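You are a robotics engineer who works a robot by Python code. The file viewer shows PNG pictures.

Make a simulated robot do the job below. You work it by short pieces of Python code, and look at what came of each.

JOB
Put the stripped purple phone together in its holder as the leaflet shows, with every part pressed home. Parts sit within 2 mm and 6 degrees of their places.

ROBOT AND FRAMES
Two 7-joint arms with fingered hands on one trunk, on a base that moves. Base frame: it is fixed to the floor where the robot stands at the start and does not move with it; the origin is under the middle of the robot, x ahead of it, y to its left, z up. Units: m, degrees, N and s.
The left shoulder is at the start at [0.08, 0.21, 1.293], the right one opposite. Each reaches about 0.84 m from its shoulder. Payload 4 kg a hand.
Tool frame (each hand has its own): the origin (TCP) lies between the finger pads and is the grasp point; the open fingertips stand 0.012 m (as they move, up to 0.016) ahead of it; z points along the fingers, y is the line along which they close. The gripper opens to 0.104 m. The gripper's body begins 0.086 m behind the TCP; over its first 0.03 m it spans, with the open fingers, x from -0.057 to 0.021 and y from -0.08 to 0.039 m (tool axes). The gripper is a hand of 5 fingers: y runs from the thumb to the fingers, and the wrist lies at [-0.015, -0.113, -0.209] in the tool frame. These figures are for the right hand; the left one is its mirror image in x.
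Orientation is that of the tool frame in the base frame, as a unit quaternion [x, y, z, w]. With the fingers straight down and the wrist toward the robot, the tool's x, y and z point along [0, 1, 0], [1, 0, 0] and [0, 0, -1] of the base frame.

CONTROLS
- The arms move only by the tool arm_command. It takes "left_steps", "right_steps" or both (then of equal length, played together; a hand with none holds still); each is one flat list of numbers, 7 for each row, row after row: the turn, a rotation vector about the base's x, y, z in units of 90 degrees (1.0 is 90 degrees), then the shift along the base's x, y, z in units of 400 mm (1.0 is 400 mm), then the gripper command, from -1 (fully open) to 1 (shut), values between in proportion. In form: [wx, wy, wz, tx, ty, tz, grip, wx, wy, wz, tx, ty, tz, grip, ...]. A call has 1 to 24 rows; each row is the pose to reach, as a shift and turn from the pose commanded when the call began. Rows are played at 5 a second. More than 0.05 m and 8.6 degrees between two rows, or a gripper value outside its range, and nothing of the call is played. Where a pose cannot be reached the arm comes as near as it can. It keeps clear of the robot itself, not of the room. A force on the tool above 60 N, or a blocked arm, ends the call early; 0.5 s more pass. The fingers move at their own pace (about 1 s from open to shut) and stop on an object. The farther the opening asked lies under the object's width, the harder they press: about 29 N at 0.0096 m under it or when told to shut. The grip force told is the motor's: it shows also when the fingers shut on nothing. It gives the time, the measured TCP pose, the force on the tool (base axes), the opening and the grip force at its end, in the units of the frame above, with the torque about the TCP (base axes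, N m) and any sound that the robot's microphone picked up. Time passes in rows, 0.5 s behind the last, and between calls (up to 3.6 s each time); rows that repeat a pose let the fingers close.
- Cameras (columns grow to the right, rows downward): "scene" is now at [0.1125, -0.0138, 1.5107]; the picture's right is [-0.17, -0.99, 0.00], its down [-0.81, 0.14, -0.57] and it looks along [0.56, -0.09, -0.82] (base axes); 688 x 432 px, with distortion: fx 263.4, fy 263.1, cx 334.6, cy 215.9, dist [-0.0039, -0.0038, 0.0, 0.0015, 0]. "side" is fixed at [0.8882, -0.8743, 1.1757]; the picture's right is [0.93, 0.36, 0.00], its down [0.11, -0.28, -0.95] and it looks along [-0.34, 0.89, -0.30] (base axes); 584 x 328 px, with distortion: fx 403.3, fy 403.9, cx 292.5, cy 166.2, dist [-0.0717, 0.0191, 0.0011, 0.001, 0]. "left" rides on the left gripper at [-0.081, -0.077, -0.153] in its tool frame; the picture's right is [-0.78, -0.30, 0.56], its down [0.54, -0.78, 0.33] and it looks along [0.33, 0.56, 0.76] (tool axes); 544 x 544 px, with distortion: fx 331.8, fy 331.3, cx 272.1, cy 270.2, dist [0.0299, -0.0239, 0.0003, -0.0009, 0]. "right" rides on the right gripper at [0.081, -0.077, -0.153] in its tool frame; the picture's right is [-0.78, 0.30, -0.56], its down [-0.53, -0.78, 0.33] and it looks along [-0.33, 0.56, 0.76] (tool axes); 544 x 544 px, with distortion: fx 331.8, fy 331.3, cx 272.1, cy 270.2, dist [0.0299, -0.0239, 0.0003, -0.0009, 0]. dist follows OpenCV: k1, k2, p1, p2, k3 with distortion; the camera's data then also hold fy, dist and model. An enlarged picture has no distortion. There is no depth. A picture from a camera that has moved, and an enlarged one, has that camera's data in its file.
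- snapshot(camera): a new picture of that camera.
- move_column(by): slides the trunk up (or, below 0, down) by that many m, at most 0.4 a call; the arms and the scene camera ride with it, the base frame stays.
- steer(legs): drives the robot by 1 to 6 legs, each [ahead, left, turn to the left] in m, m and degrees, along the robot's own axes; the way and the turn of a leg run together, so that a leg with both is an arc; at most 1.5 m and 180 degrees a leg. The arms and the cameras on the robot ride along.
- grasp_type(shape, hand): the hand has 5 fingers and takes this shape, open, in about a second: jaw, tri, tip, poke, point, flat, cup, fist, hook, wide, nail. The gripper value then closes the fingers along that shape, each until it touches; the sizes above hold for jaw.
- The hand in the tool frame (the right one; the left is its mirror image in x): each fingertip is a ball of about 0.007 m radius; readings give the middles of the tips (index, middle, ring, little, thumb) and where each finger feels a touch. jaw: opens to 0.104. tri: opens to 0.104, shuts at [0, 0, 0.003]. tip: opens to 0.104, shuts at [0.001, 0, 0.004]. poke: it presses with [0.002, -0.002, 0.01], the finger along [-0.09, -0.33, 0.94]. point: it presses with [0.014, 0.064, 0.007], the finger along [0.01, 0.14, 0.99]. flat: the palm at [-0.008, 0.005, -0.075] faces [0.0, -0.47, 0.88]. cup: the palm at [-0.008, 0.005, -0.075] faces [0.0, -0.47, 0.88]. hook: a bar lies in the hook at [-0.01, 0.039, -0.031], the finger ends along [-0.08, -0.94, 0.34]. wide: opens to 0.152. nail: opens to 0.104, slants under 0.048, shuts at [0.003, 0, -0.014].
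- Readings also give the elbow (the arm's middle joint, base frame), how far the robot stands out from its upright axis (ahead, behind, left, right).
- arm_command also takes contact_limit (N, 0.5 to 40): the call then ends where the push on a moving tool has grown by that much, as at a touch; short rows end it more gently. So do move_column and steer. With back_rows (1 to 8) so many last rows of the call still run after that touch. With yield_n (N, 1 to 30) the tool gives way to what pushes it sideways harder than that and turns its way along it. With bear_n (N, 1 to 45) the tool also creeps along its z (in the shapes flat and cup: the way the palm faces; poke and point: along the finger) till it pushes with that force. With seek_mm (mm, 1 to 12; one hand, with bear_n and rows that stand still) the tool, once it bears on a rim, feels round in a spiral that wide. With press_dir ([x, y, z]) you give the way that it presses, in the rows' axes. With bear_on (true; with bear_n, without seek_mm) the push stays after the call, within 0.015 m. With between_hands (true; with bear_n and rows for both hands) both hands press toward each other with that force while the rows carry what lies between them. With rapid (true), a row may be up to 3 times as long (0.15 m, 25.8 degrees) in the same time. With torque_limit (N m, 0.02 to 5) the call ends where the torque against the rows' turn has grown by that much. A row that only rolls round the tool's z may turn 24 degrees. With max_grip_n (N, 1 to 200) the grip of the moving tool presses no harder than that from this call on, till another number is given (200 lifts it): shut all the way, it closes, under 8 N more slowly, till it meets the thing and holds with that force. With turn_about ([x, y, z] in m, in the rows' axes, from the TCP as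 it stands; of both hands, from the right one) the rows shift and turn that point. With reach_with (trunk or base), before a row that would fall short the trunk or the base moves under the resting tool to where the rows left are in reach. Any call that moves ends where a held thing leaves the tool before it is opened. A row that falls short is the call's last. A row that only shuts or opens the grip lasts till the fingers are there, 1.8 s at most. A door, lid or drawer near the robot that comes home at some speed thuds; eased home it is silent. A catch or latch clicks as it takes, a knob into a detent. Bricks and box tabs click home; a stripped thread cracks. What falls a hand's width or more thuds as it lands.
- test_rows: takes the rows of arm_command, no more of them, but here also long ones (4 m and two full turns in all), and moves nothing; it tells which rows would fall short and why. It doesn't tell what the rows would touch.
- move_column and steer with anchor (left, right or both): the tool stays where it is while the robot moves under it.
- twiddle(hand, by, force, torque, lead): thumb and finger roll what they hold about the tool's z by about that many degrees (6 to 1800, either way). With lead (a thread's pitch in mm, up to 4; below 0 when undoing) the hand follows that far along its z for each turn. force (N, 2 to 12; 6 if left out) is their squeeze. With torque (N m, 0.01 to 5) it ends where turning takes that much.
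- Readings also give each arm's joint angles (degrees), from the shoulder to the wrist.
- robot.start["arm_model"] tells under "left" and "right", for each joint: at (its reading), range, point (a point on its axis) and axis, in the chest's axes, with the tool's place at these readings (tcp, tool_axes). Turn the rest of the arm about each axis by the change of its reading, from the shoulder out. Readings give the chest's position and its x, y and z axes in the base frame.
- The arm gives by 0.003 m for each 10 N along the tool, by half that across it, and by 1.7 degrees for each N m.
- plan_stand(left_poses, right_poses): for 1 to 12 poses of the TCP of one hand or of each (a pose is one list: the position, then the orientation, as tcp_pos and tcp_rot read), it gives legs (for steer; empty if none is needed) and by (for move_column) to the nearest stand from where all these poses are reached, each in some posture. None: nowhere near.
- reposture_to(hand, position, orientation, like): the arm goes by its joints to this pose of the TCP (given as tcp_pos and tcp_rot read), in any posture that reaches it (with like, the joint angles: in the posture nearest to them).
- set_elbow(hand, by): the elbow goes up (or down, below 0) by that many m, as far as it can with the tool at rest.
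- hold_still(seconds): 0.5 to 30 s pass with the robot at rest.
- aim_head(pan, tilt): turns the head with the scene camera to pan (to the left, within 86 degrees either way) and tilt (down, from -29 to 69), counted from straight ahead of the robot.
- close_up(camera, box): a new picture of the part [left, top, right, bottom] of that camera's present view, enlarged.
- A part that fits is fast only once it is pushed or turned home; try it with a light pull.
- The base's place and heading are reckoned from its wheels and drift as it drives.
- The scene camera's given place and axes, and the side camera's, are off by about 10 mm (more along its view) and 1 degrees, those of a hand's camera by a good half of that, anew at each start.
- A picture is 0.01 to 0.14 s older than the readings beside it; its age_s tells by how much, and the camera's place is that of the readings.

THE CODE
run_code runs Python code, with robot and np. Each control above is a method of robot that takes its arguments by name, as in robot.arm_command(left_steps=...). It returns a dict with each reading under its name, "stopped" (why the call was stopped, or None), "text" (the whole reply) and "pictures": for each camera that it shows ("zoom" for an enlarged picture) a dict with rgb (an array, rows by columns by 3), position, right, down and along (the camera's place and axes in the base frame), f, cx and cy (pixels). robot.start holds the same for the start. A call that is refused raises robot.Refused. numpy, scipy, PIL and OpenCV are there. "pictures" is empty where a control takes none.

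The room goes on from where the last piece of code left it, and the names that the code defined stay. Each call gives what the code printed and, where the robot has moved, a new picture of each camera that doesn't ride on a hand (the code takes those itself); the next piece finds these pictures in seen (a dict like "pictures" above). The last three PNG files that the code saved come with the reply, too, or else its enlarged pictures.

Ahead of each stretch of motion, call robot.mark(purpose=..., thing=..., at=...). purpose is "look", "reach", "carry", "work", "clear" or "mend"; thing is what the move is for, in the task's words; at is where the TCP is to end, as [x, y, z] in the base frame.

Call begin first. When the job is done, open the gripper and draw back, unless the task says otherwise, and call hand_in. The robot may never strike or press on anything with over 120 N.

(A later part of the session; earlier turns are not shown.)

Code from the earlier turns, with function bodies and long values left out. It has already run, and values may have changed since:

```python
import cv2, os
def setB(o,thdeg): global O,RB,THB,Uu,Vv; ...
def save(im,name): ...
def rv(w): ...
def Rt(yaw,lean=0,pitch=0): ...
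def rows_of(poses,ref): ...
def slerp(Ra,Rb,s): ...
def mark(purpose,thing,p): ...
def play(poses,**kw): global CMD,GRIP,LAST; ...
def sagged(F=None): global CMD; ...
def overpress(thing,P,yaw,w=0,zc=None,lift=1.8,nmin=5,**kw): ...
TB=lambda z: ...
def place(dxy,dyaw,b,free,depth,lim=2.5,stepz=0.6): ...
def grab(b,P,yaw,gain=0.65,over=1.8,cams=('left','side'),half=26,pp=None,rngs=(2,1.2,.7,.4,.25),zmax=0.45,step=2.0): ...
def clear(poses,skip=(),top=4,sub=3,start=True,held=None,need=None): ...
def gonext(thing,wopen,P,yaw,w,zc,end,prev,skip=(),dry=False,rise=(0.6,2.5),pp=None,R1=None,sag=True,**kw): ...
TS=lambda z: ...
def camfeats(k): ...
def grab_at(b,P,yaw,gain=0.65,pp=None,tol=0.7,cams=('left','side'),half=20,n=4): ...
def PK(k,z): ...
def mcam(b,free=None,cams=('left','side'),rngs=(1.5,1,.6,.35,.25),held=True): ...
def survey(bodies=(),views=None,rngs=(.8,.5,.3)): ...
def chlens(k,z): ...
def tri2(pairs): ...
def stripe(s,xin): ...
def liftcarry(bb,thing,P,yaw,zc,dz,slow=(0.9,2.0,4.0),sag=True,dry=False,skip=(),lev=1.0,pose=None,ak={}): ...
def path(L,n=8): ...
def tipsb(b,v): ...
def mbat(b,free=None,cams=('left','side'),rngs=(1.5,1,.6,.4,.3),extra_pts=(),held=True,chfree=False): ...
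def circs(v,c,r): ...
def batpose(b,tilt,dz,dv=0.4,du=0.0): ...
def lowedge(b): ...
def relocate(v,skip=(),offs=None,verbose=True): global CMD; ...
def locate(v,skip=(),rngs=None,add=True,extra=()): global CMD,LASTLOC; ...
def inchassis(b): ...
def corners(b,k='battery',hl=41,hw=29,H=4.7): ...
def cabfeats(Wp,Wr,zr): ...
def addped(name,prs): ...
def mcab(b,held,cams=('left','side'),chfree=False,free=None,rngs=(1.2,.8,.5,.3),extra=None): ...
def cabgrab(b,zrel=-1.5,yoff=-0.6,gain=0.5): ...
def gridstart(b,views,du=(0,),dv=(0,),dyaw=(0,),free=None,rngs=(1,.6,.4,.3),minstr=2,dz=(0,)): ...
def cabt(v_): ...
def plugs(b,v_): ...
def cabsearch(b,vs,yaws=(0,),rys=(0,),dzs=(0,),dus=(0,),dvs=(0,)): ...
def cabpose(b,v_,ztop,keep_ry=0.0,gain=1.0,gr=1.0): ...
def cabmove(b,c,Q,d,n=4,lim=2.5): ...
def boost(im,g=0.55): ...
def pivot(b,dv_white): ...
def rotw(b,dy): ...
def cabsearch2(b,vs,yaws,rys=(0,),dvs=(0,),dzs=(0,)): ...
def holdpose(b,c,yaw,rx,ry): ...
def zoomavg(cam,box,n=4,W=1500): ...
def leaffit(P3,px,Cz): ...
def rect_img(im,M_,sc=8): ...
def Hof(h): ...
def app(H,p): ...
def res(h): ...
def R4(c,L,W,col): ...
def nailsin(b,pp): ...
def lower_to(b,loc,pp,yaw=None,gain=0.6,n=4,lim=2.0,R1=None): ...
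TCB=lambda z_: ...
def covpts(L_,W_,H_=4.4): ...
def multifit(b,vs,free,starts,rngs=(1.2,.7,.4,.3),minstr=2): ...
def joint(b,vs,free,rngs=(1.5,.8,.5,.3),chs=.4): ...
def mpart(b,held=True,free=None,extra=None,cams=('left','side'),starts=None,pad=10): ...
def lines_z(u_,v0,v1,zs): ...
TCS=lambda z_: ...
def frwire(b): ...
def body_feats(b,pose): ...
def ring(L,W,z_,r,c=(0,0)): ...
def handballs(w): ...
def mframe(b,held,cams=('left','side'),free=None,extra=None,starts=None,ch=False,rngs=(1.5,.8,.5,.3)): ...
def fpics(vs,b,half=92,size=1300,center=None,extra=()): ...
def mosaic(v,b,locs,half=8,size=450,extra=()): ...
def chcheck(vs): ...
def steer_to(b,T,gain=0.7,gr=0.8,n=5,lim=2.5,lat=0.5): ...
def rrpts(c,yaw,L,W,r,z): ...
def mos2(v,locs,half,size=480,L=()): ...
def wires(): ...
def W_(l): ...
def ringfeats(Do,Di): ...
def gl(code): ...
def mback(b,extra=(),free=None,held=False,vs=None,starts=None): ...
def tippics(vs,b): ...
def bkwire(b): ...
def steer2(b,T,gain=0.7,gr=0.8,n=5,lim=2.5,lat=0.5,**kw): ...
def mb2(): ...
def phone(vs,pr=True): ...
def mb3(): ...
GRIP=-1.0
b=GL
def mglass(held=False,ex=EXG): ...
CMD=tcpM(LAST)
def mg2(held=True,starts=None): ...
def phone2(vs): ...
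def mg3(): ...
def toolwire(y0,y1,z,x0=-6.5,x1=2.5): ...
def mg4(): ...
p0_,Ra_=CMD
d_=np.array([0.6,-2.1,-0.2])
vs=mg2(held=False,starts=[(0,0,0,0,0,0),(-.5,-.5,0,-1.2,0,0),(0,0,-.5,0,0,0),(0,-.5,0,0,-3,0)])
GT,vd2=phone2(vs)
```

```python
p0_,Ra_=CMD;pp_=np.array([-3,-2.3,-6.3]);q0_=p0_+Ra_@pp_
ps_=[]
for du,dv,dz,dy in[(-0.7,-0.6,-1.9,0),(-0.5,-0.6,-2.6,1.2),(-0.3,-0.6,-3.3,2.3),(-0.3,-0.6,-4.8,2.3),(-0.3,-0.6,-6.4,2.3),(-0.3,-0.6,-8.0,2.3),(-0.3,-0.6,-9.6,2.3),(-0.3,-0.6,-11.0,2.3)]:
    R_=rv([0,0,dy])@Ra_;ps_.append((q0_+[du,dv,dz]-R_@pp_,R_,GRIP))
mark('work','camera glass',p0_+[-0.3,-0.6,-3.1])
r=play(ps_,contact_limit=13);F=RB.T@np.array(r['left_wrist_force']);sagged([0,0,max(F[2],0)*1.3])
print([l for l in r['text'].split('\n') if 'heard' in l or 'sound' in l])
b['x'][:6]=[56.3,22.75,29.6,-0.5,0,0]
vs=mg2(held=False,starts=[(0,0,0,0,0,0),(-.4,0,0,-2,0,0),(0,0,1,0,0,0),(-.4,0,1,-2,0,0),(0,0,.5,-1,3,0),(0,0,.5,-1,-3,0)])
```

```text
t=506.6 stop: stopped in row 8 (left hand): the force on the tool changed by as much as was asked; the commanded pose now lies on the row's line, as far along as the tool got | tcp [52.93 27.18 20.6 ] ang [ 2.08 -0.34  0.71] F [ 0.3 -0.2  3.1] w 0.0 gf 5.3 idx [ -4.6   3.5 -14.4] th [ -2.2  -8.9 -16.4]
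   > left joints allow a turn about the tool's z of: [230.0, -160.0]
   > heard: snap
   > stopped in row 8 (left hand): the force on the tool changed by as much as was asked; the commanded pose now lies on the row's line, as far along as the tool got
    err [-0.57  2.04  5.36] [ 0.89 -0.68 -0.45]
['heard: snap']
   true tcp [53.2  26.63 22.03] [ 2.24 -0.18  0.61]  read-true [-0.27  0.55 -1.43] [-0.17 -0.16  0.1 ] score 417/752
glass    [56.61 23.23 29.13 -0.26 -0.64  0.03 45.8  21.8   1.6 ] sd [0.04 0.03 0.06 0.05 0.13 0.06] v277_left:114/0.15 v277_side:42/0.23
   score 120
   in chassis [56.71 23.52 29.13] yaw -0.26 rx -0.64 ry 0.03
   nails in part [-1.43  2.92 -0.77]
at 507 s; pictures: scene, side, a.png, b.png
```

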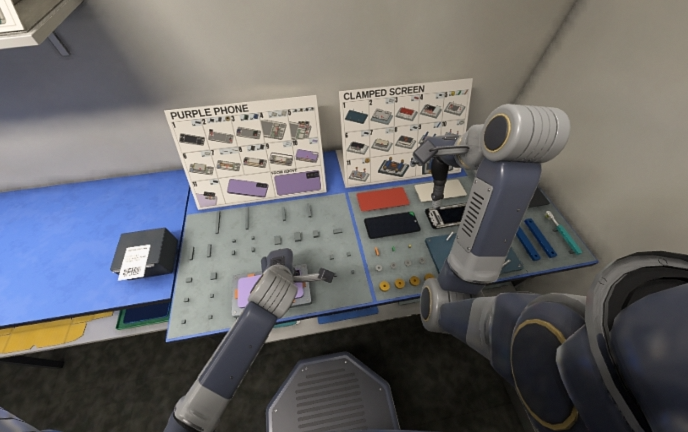

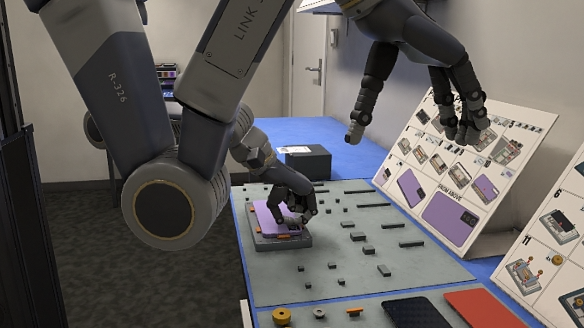

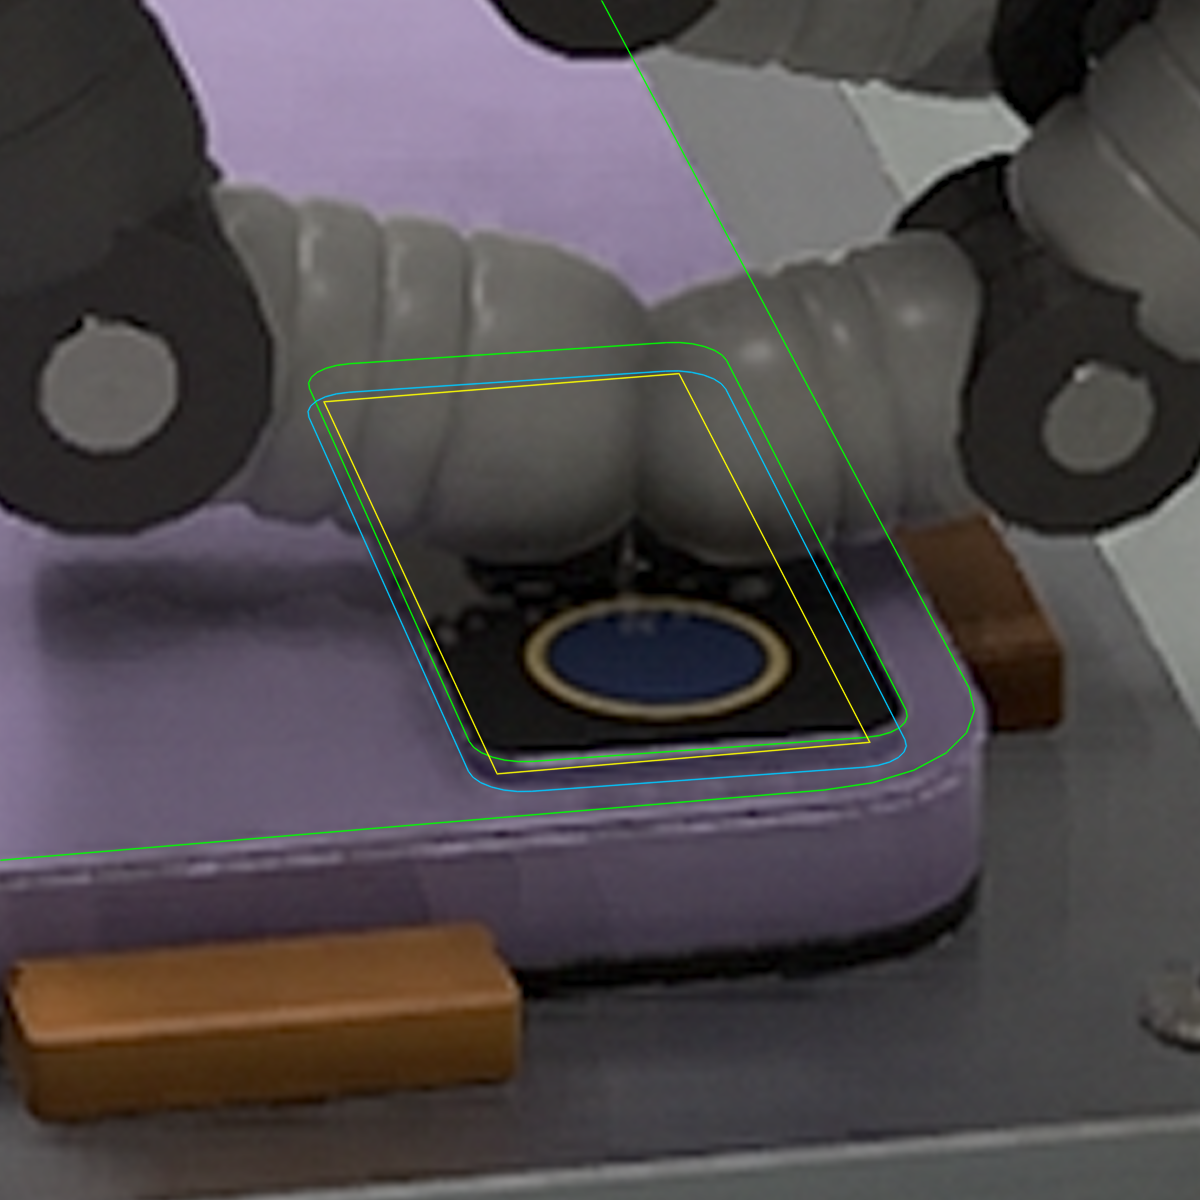

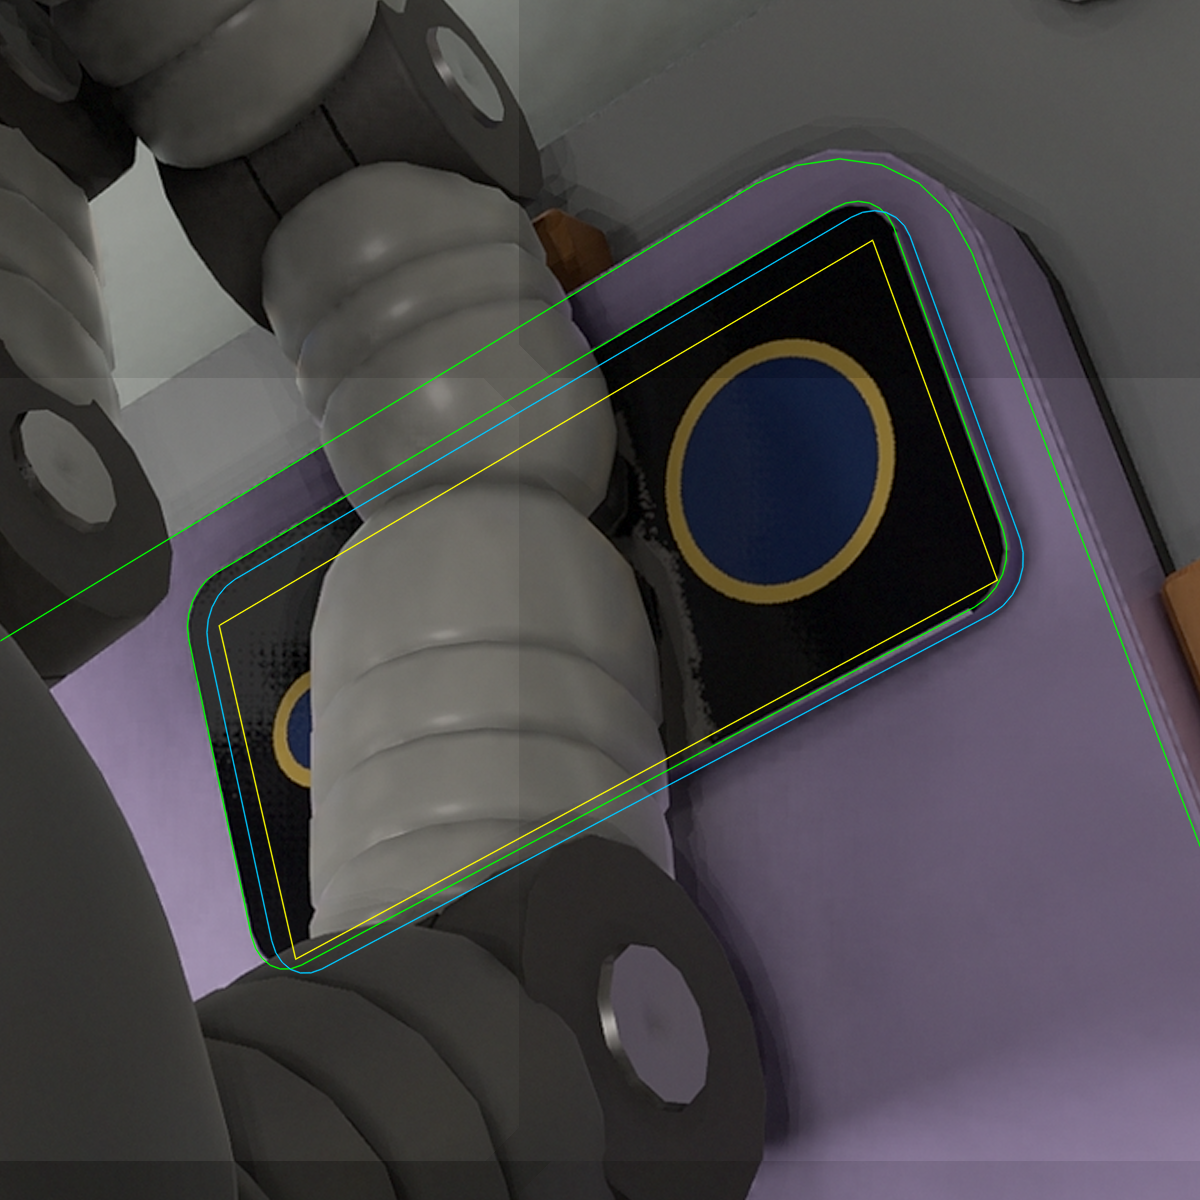

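```python
p0_,Ra_=CMD
tg_=np.array([20.,-25.,150.]);R1_=Rt(0)
ps_=[]
for s_,e_,g_ in((0.05,0,0),(0.18,0.03,0.1),(0.4,0.2,0.4),(0.64,0.5,0.75),(0.86,0.82,1),(1,1,1)):
    p_=p0_+(tg_-p0_)*np.array([e_,e_,s_]);ps_.append((p_,slerp(Ra_,R1_,e_),GRIP+(-1-GRIP)*g_))
clear(ps_);print(robot.test_rows(left_steps=rows_of(ps_,CMD))['text'][:300])
mark('clear','purple phone',tg_)
r=play(ps_,max_grip_n=200)
vs=mg2(held=False,starts=[(0,0,0,0,0,0),(0,0,.3,0,0,0),(-.2,-.3,.3,0,0,0)])
GT,vd2=phone2(vs);inchassis(b)
save(robot.snapshot(camera='left')['pictures']['left']['rgb'],'c.png')
```

```text
clear: backP 0.5(idx@0.0), frameP 1.4(idx@0.0), cam2L 1.9(thumb@0.0), covBP 2.1(thumb@0.0)  n=6
every row is in reach
left fingertips at the last pose, as now bent (base frame): [[0.579, -0.199, 0.965], [0.567, -0.191, 1.006], [0.556, -0.178, 1.014], [0.549, -0.169, 1.019], [0.568, -0.202, 0.966]]
t=508.3 stop: None | tcp [ 23.57 -25.87 147.95] ang [ 0.18  0.1  -0.68] F [0.1 0.7 0.1] w 94.7 gf 0.0 idx [ 0.7 53.9  4.4] th [ -1.2 -56.9   2.1]
   > left joints allow a turn about the tool's z of: [90.0, -40.0]
    err [ 3.57 -0.87 -2.05] [-0.68  0.1   0.18]
   true tcp [ 22.85 -25.7  148.09] [ 0.19  0.29 -0.67]  read-true [ 0.72 -0.18 -0.14] [-0.   -0.19 -0.01] score 594/870
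glass    [56.63 23.17 29.49 -0.19 -0.27 -0.02 45.8  21.8   1.6 ] sd [0.01 0.02 0.04 0.06 0.15 0.11] v278_left:246/0.12 v278_side:134/0.20
   score 308
   in chassis [56.73 23.46 29.49] yaw -0.19 rx -0.27 ry -0.02
   nails in part [-31.54 -49.99 124.66]
phone    [ -0.26  -0.03  27.85   0.15   0.     0.   165.    77.     7.6 ] sd [0.02 0.01 0.02] v278_left:127/0.34 v279_side:173/0.31
   glass place [56.18 23.14 29.45]
   in chassis [56.95 23.06 29.49] yaw -0.33 rx -0.27 ry -0.02
at 522 s; pictures: scene, side, a.png, b.png, c.png
```

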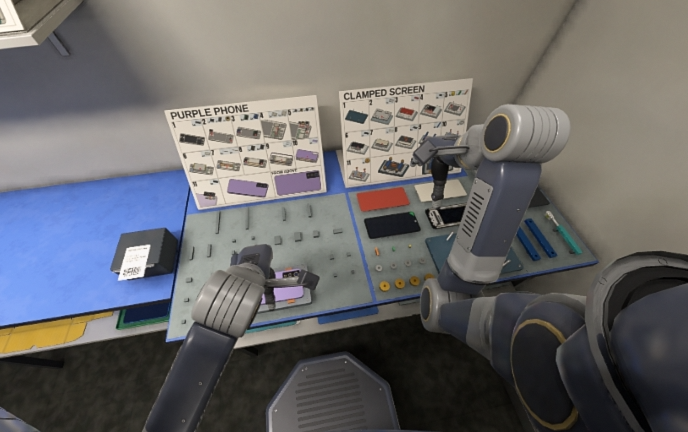

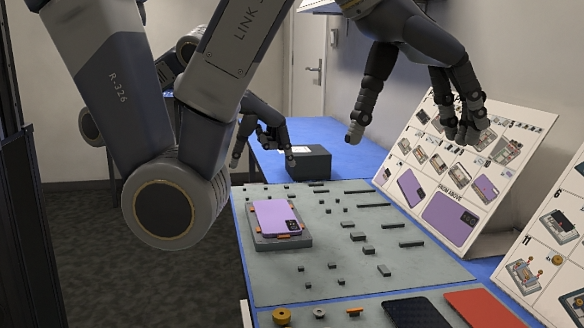

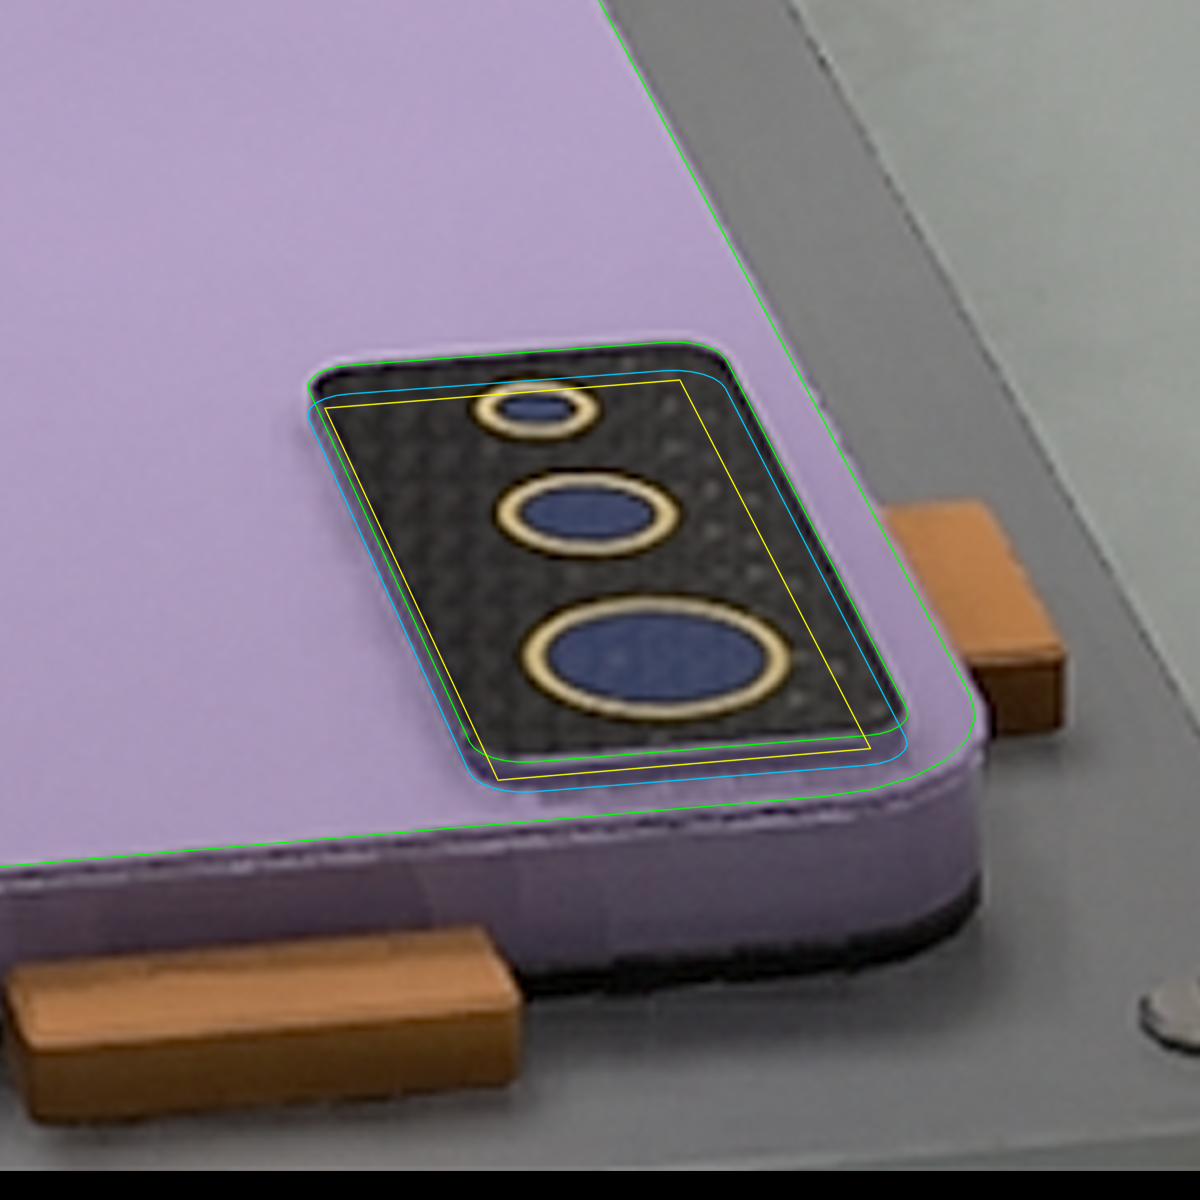

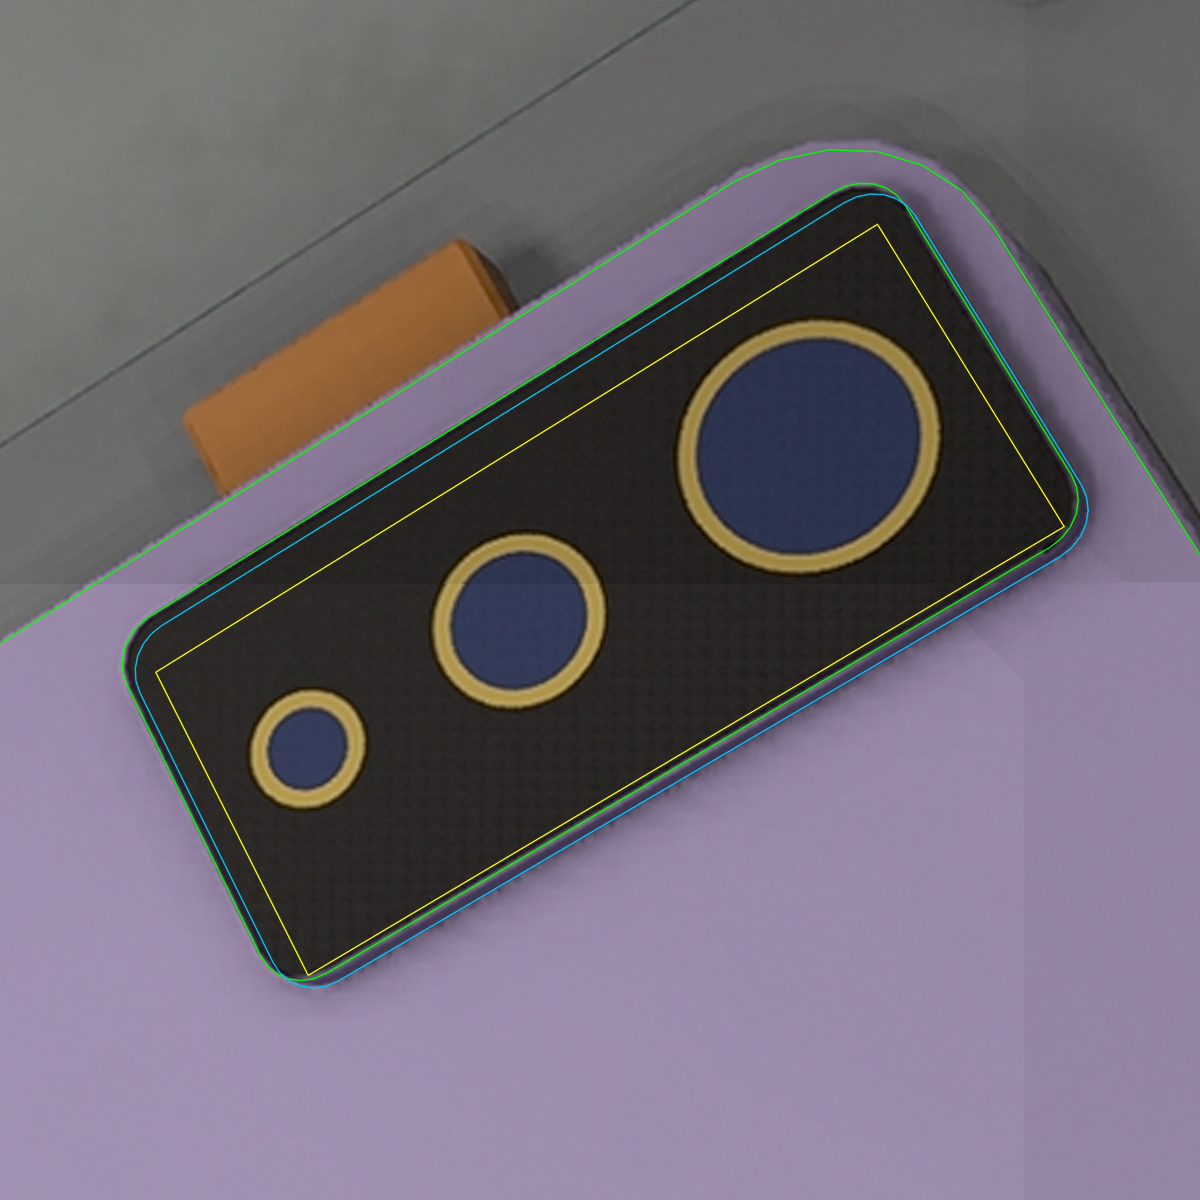

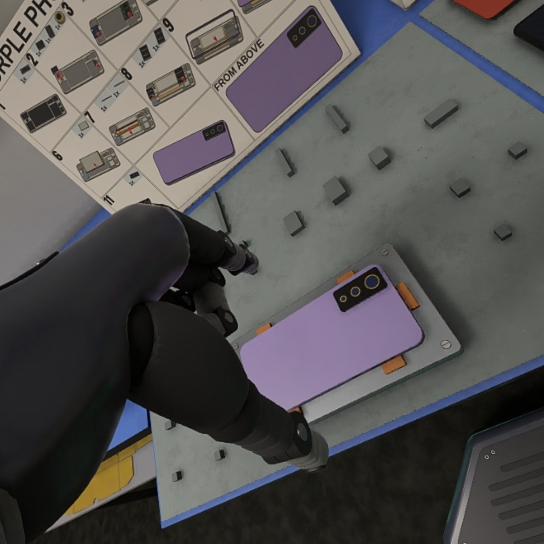

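```python
def z_(cam,box): return robot.close_up(camera=cam,box=box)['pictures']['zoom']['rgb']
from PIL import Image
def rs(a,h): 
    a=np.asarray(a).astype(np.uint8);return cv2.resize(a,(int(a.shape[1]*h/a.shape[0]),h),interpolation=cv2.INTER_CUBIC)
A=np.hstack([rs(z_('left',[200,0,370,150]),750),rs(z_('left',[230,220,480,440]),750)]);save(A,'a.png')
save(rs(z_('side',[228,172,358,262]),1000),'b.png')
st=robot.start['pictures']
save(np.vstack([rs(st['side']['rgb'],656),rs(robot.snapshot(camera='side')['pictures']['side']['rgb'],656)]),'c.png')
```

```text
at 528 s; pictures: a.png, b.png, c.png
```

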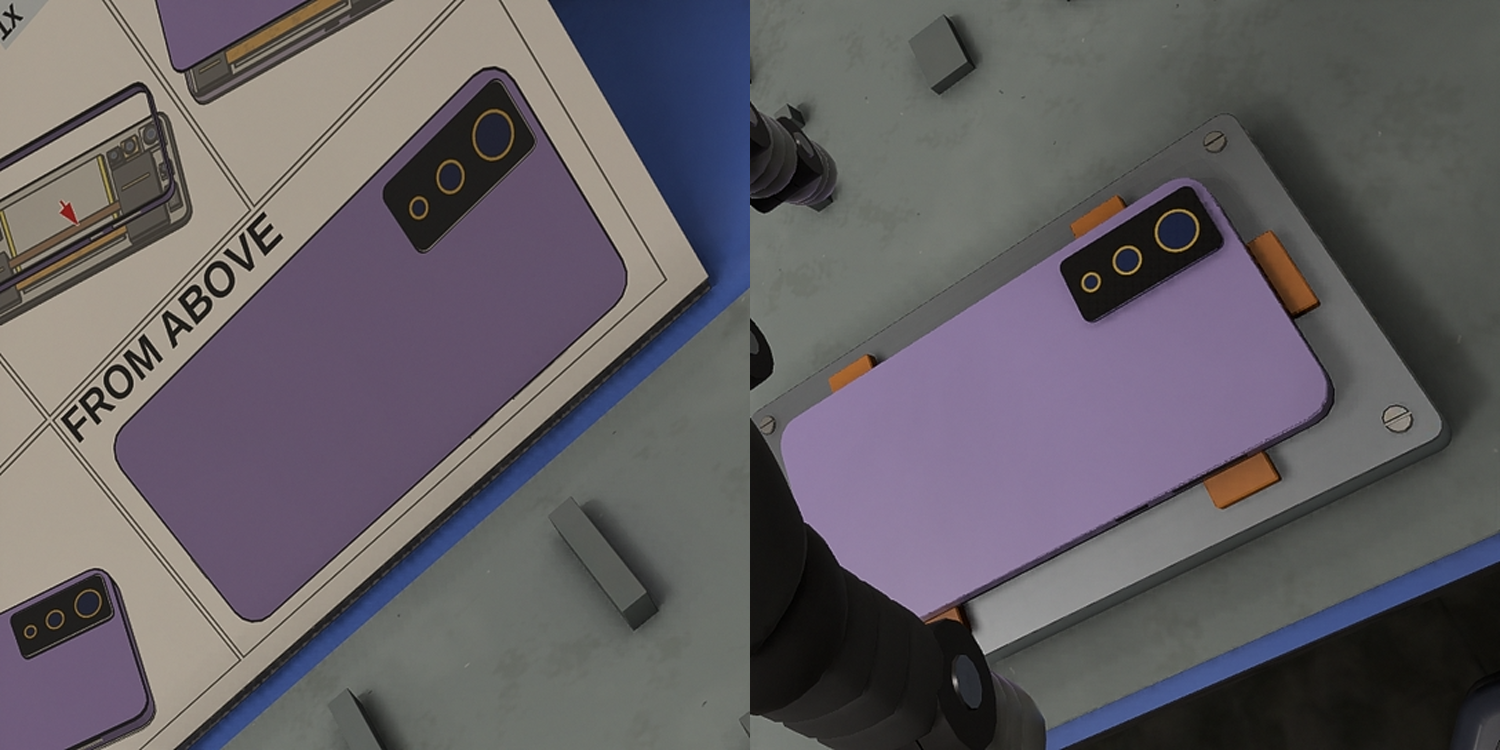

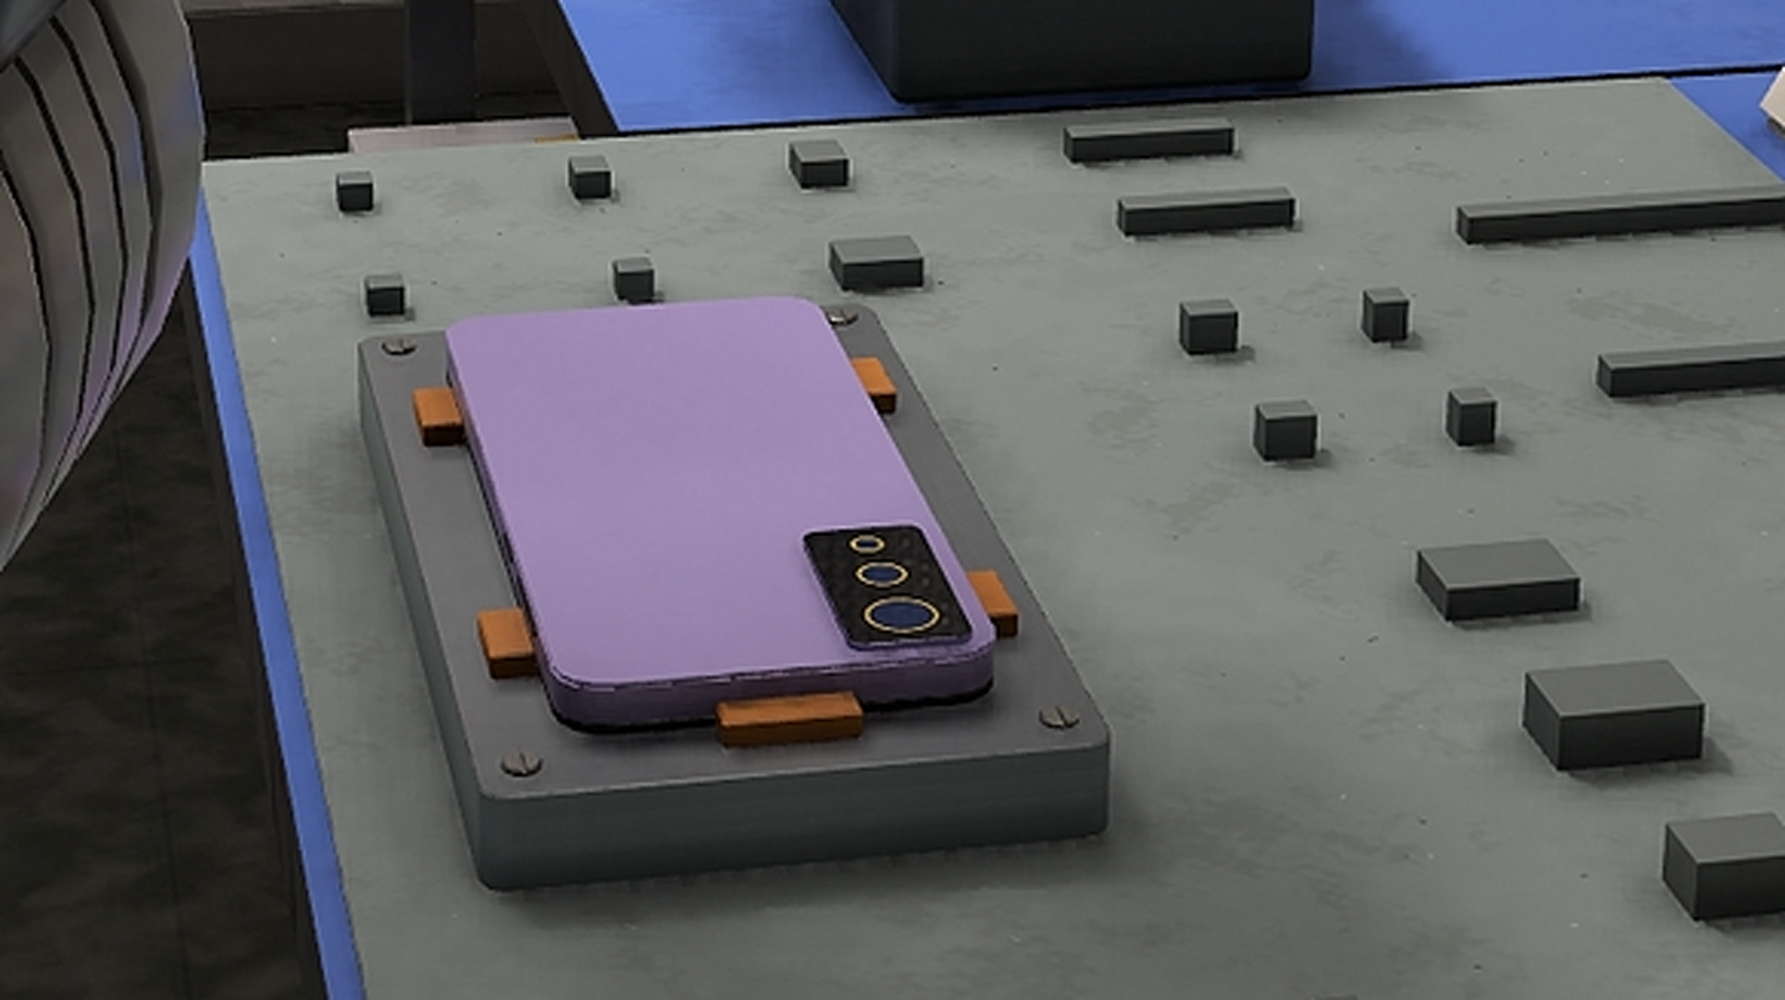

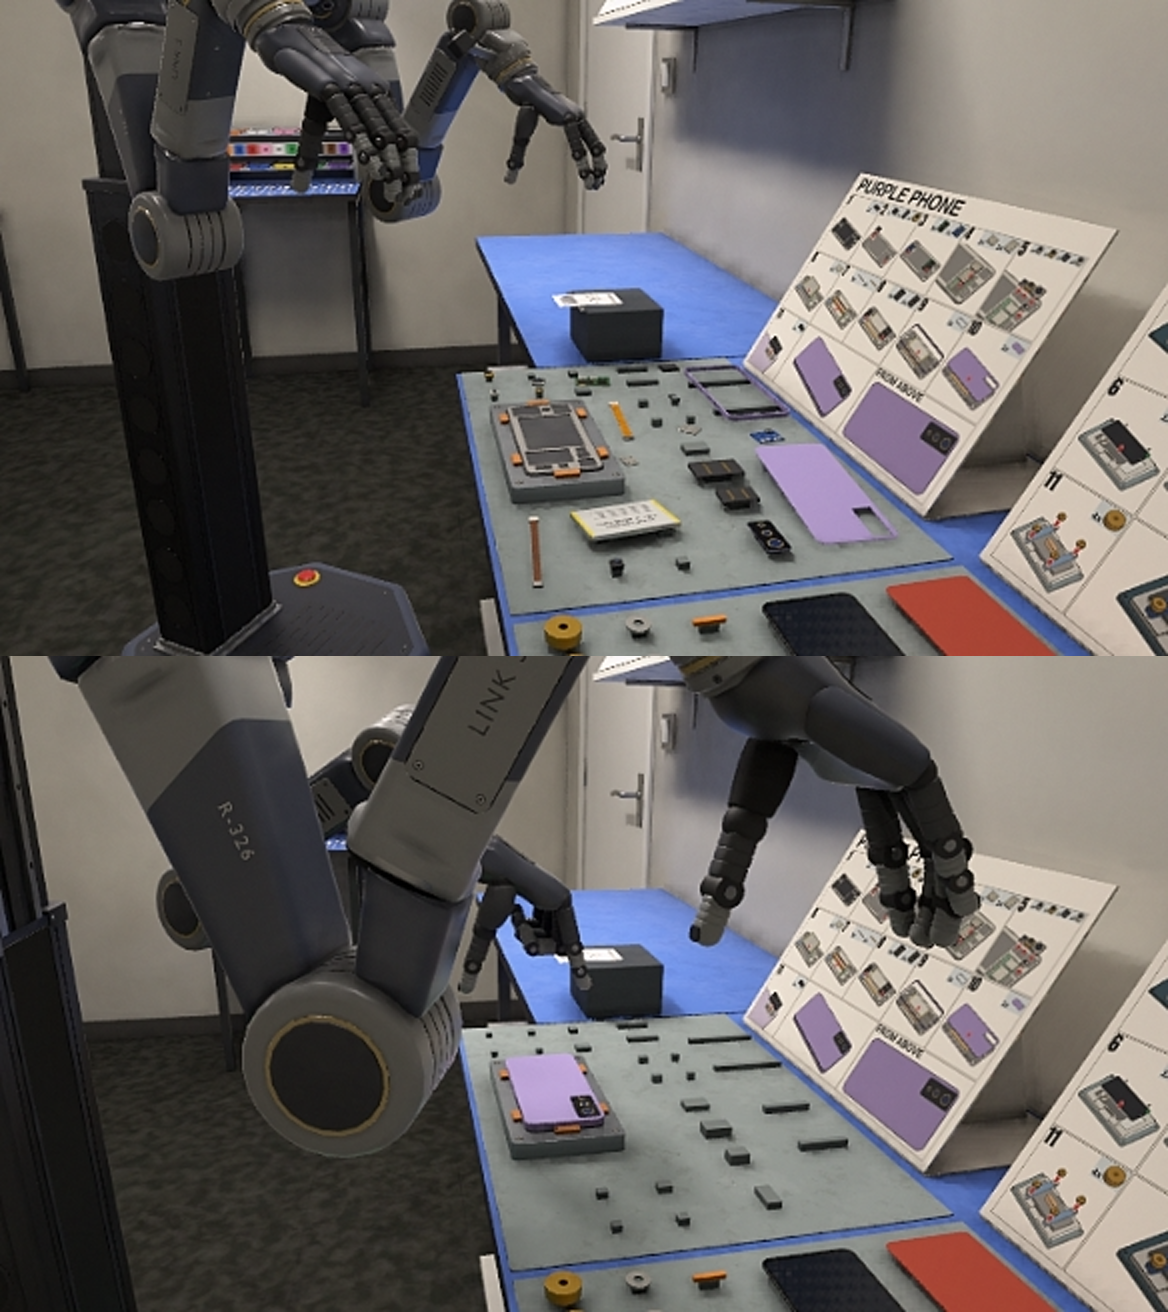

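Request:
hand_in()

```text
Handed in.
```

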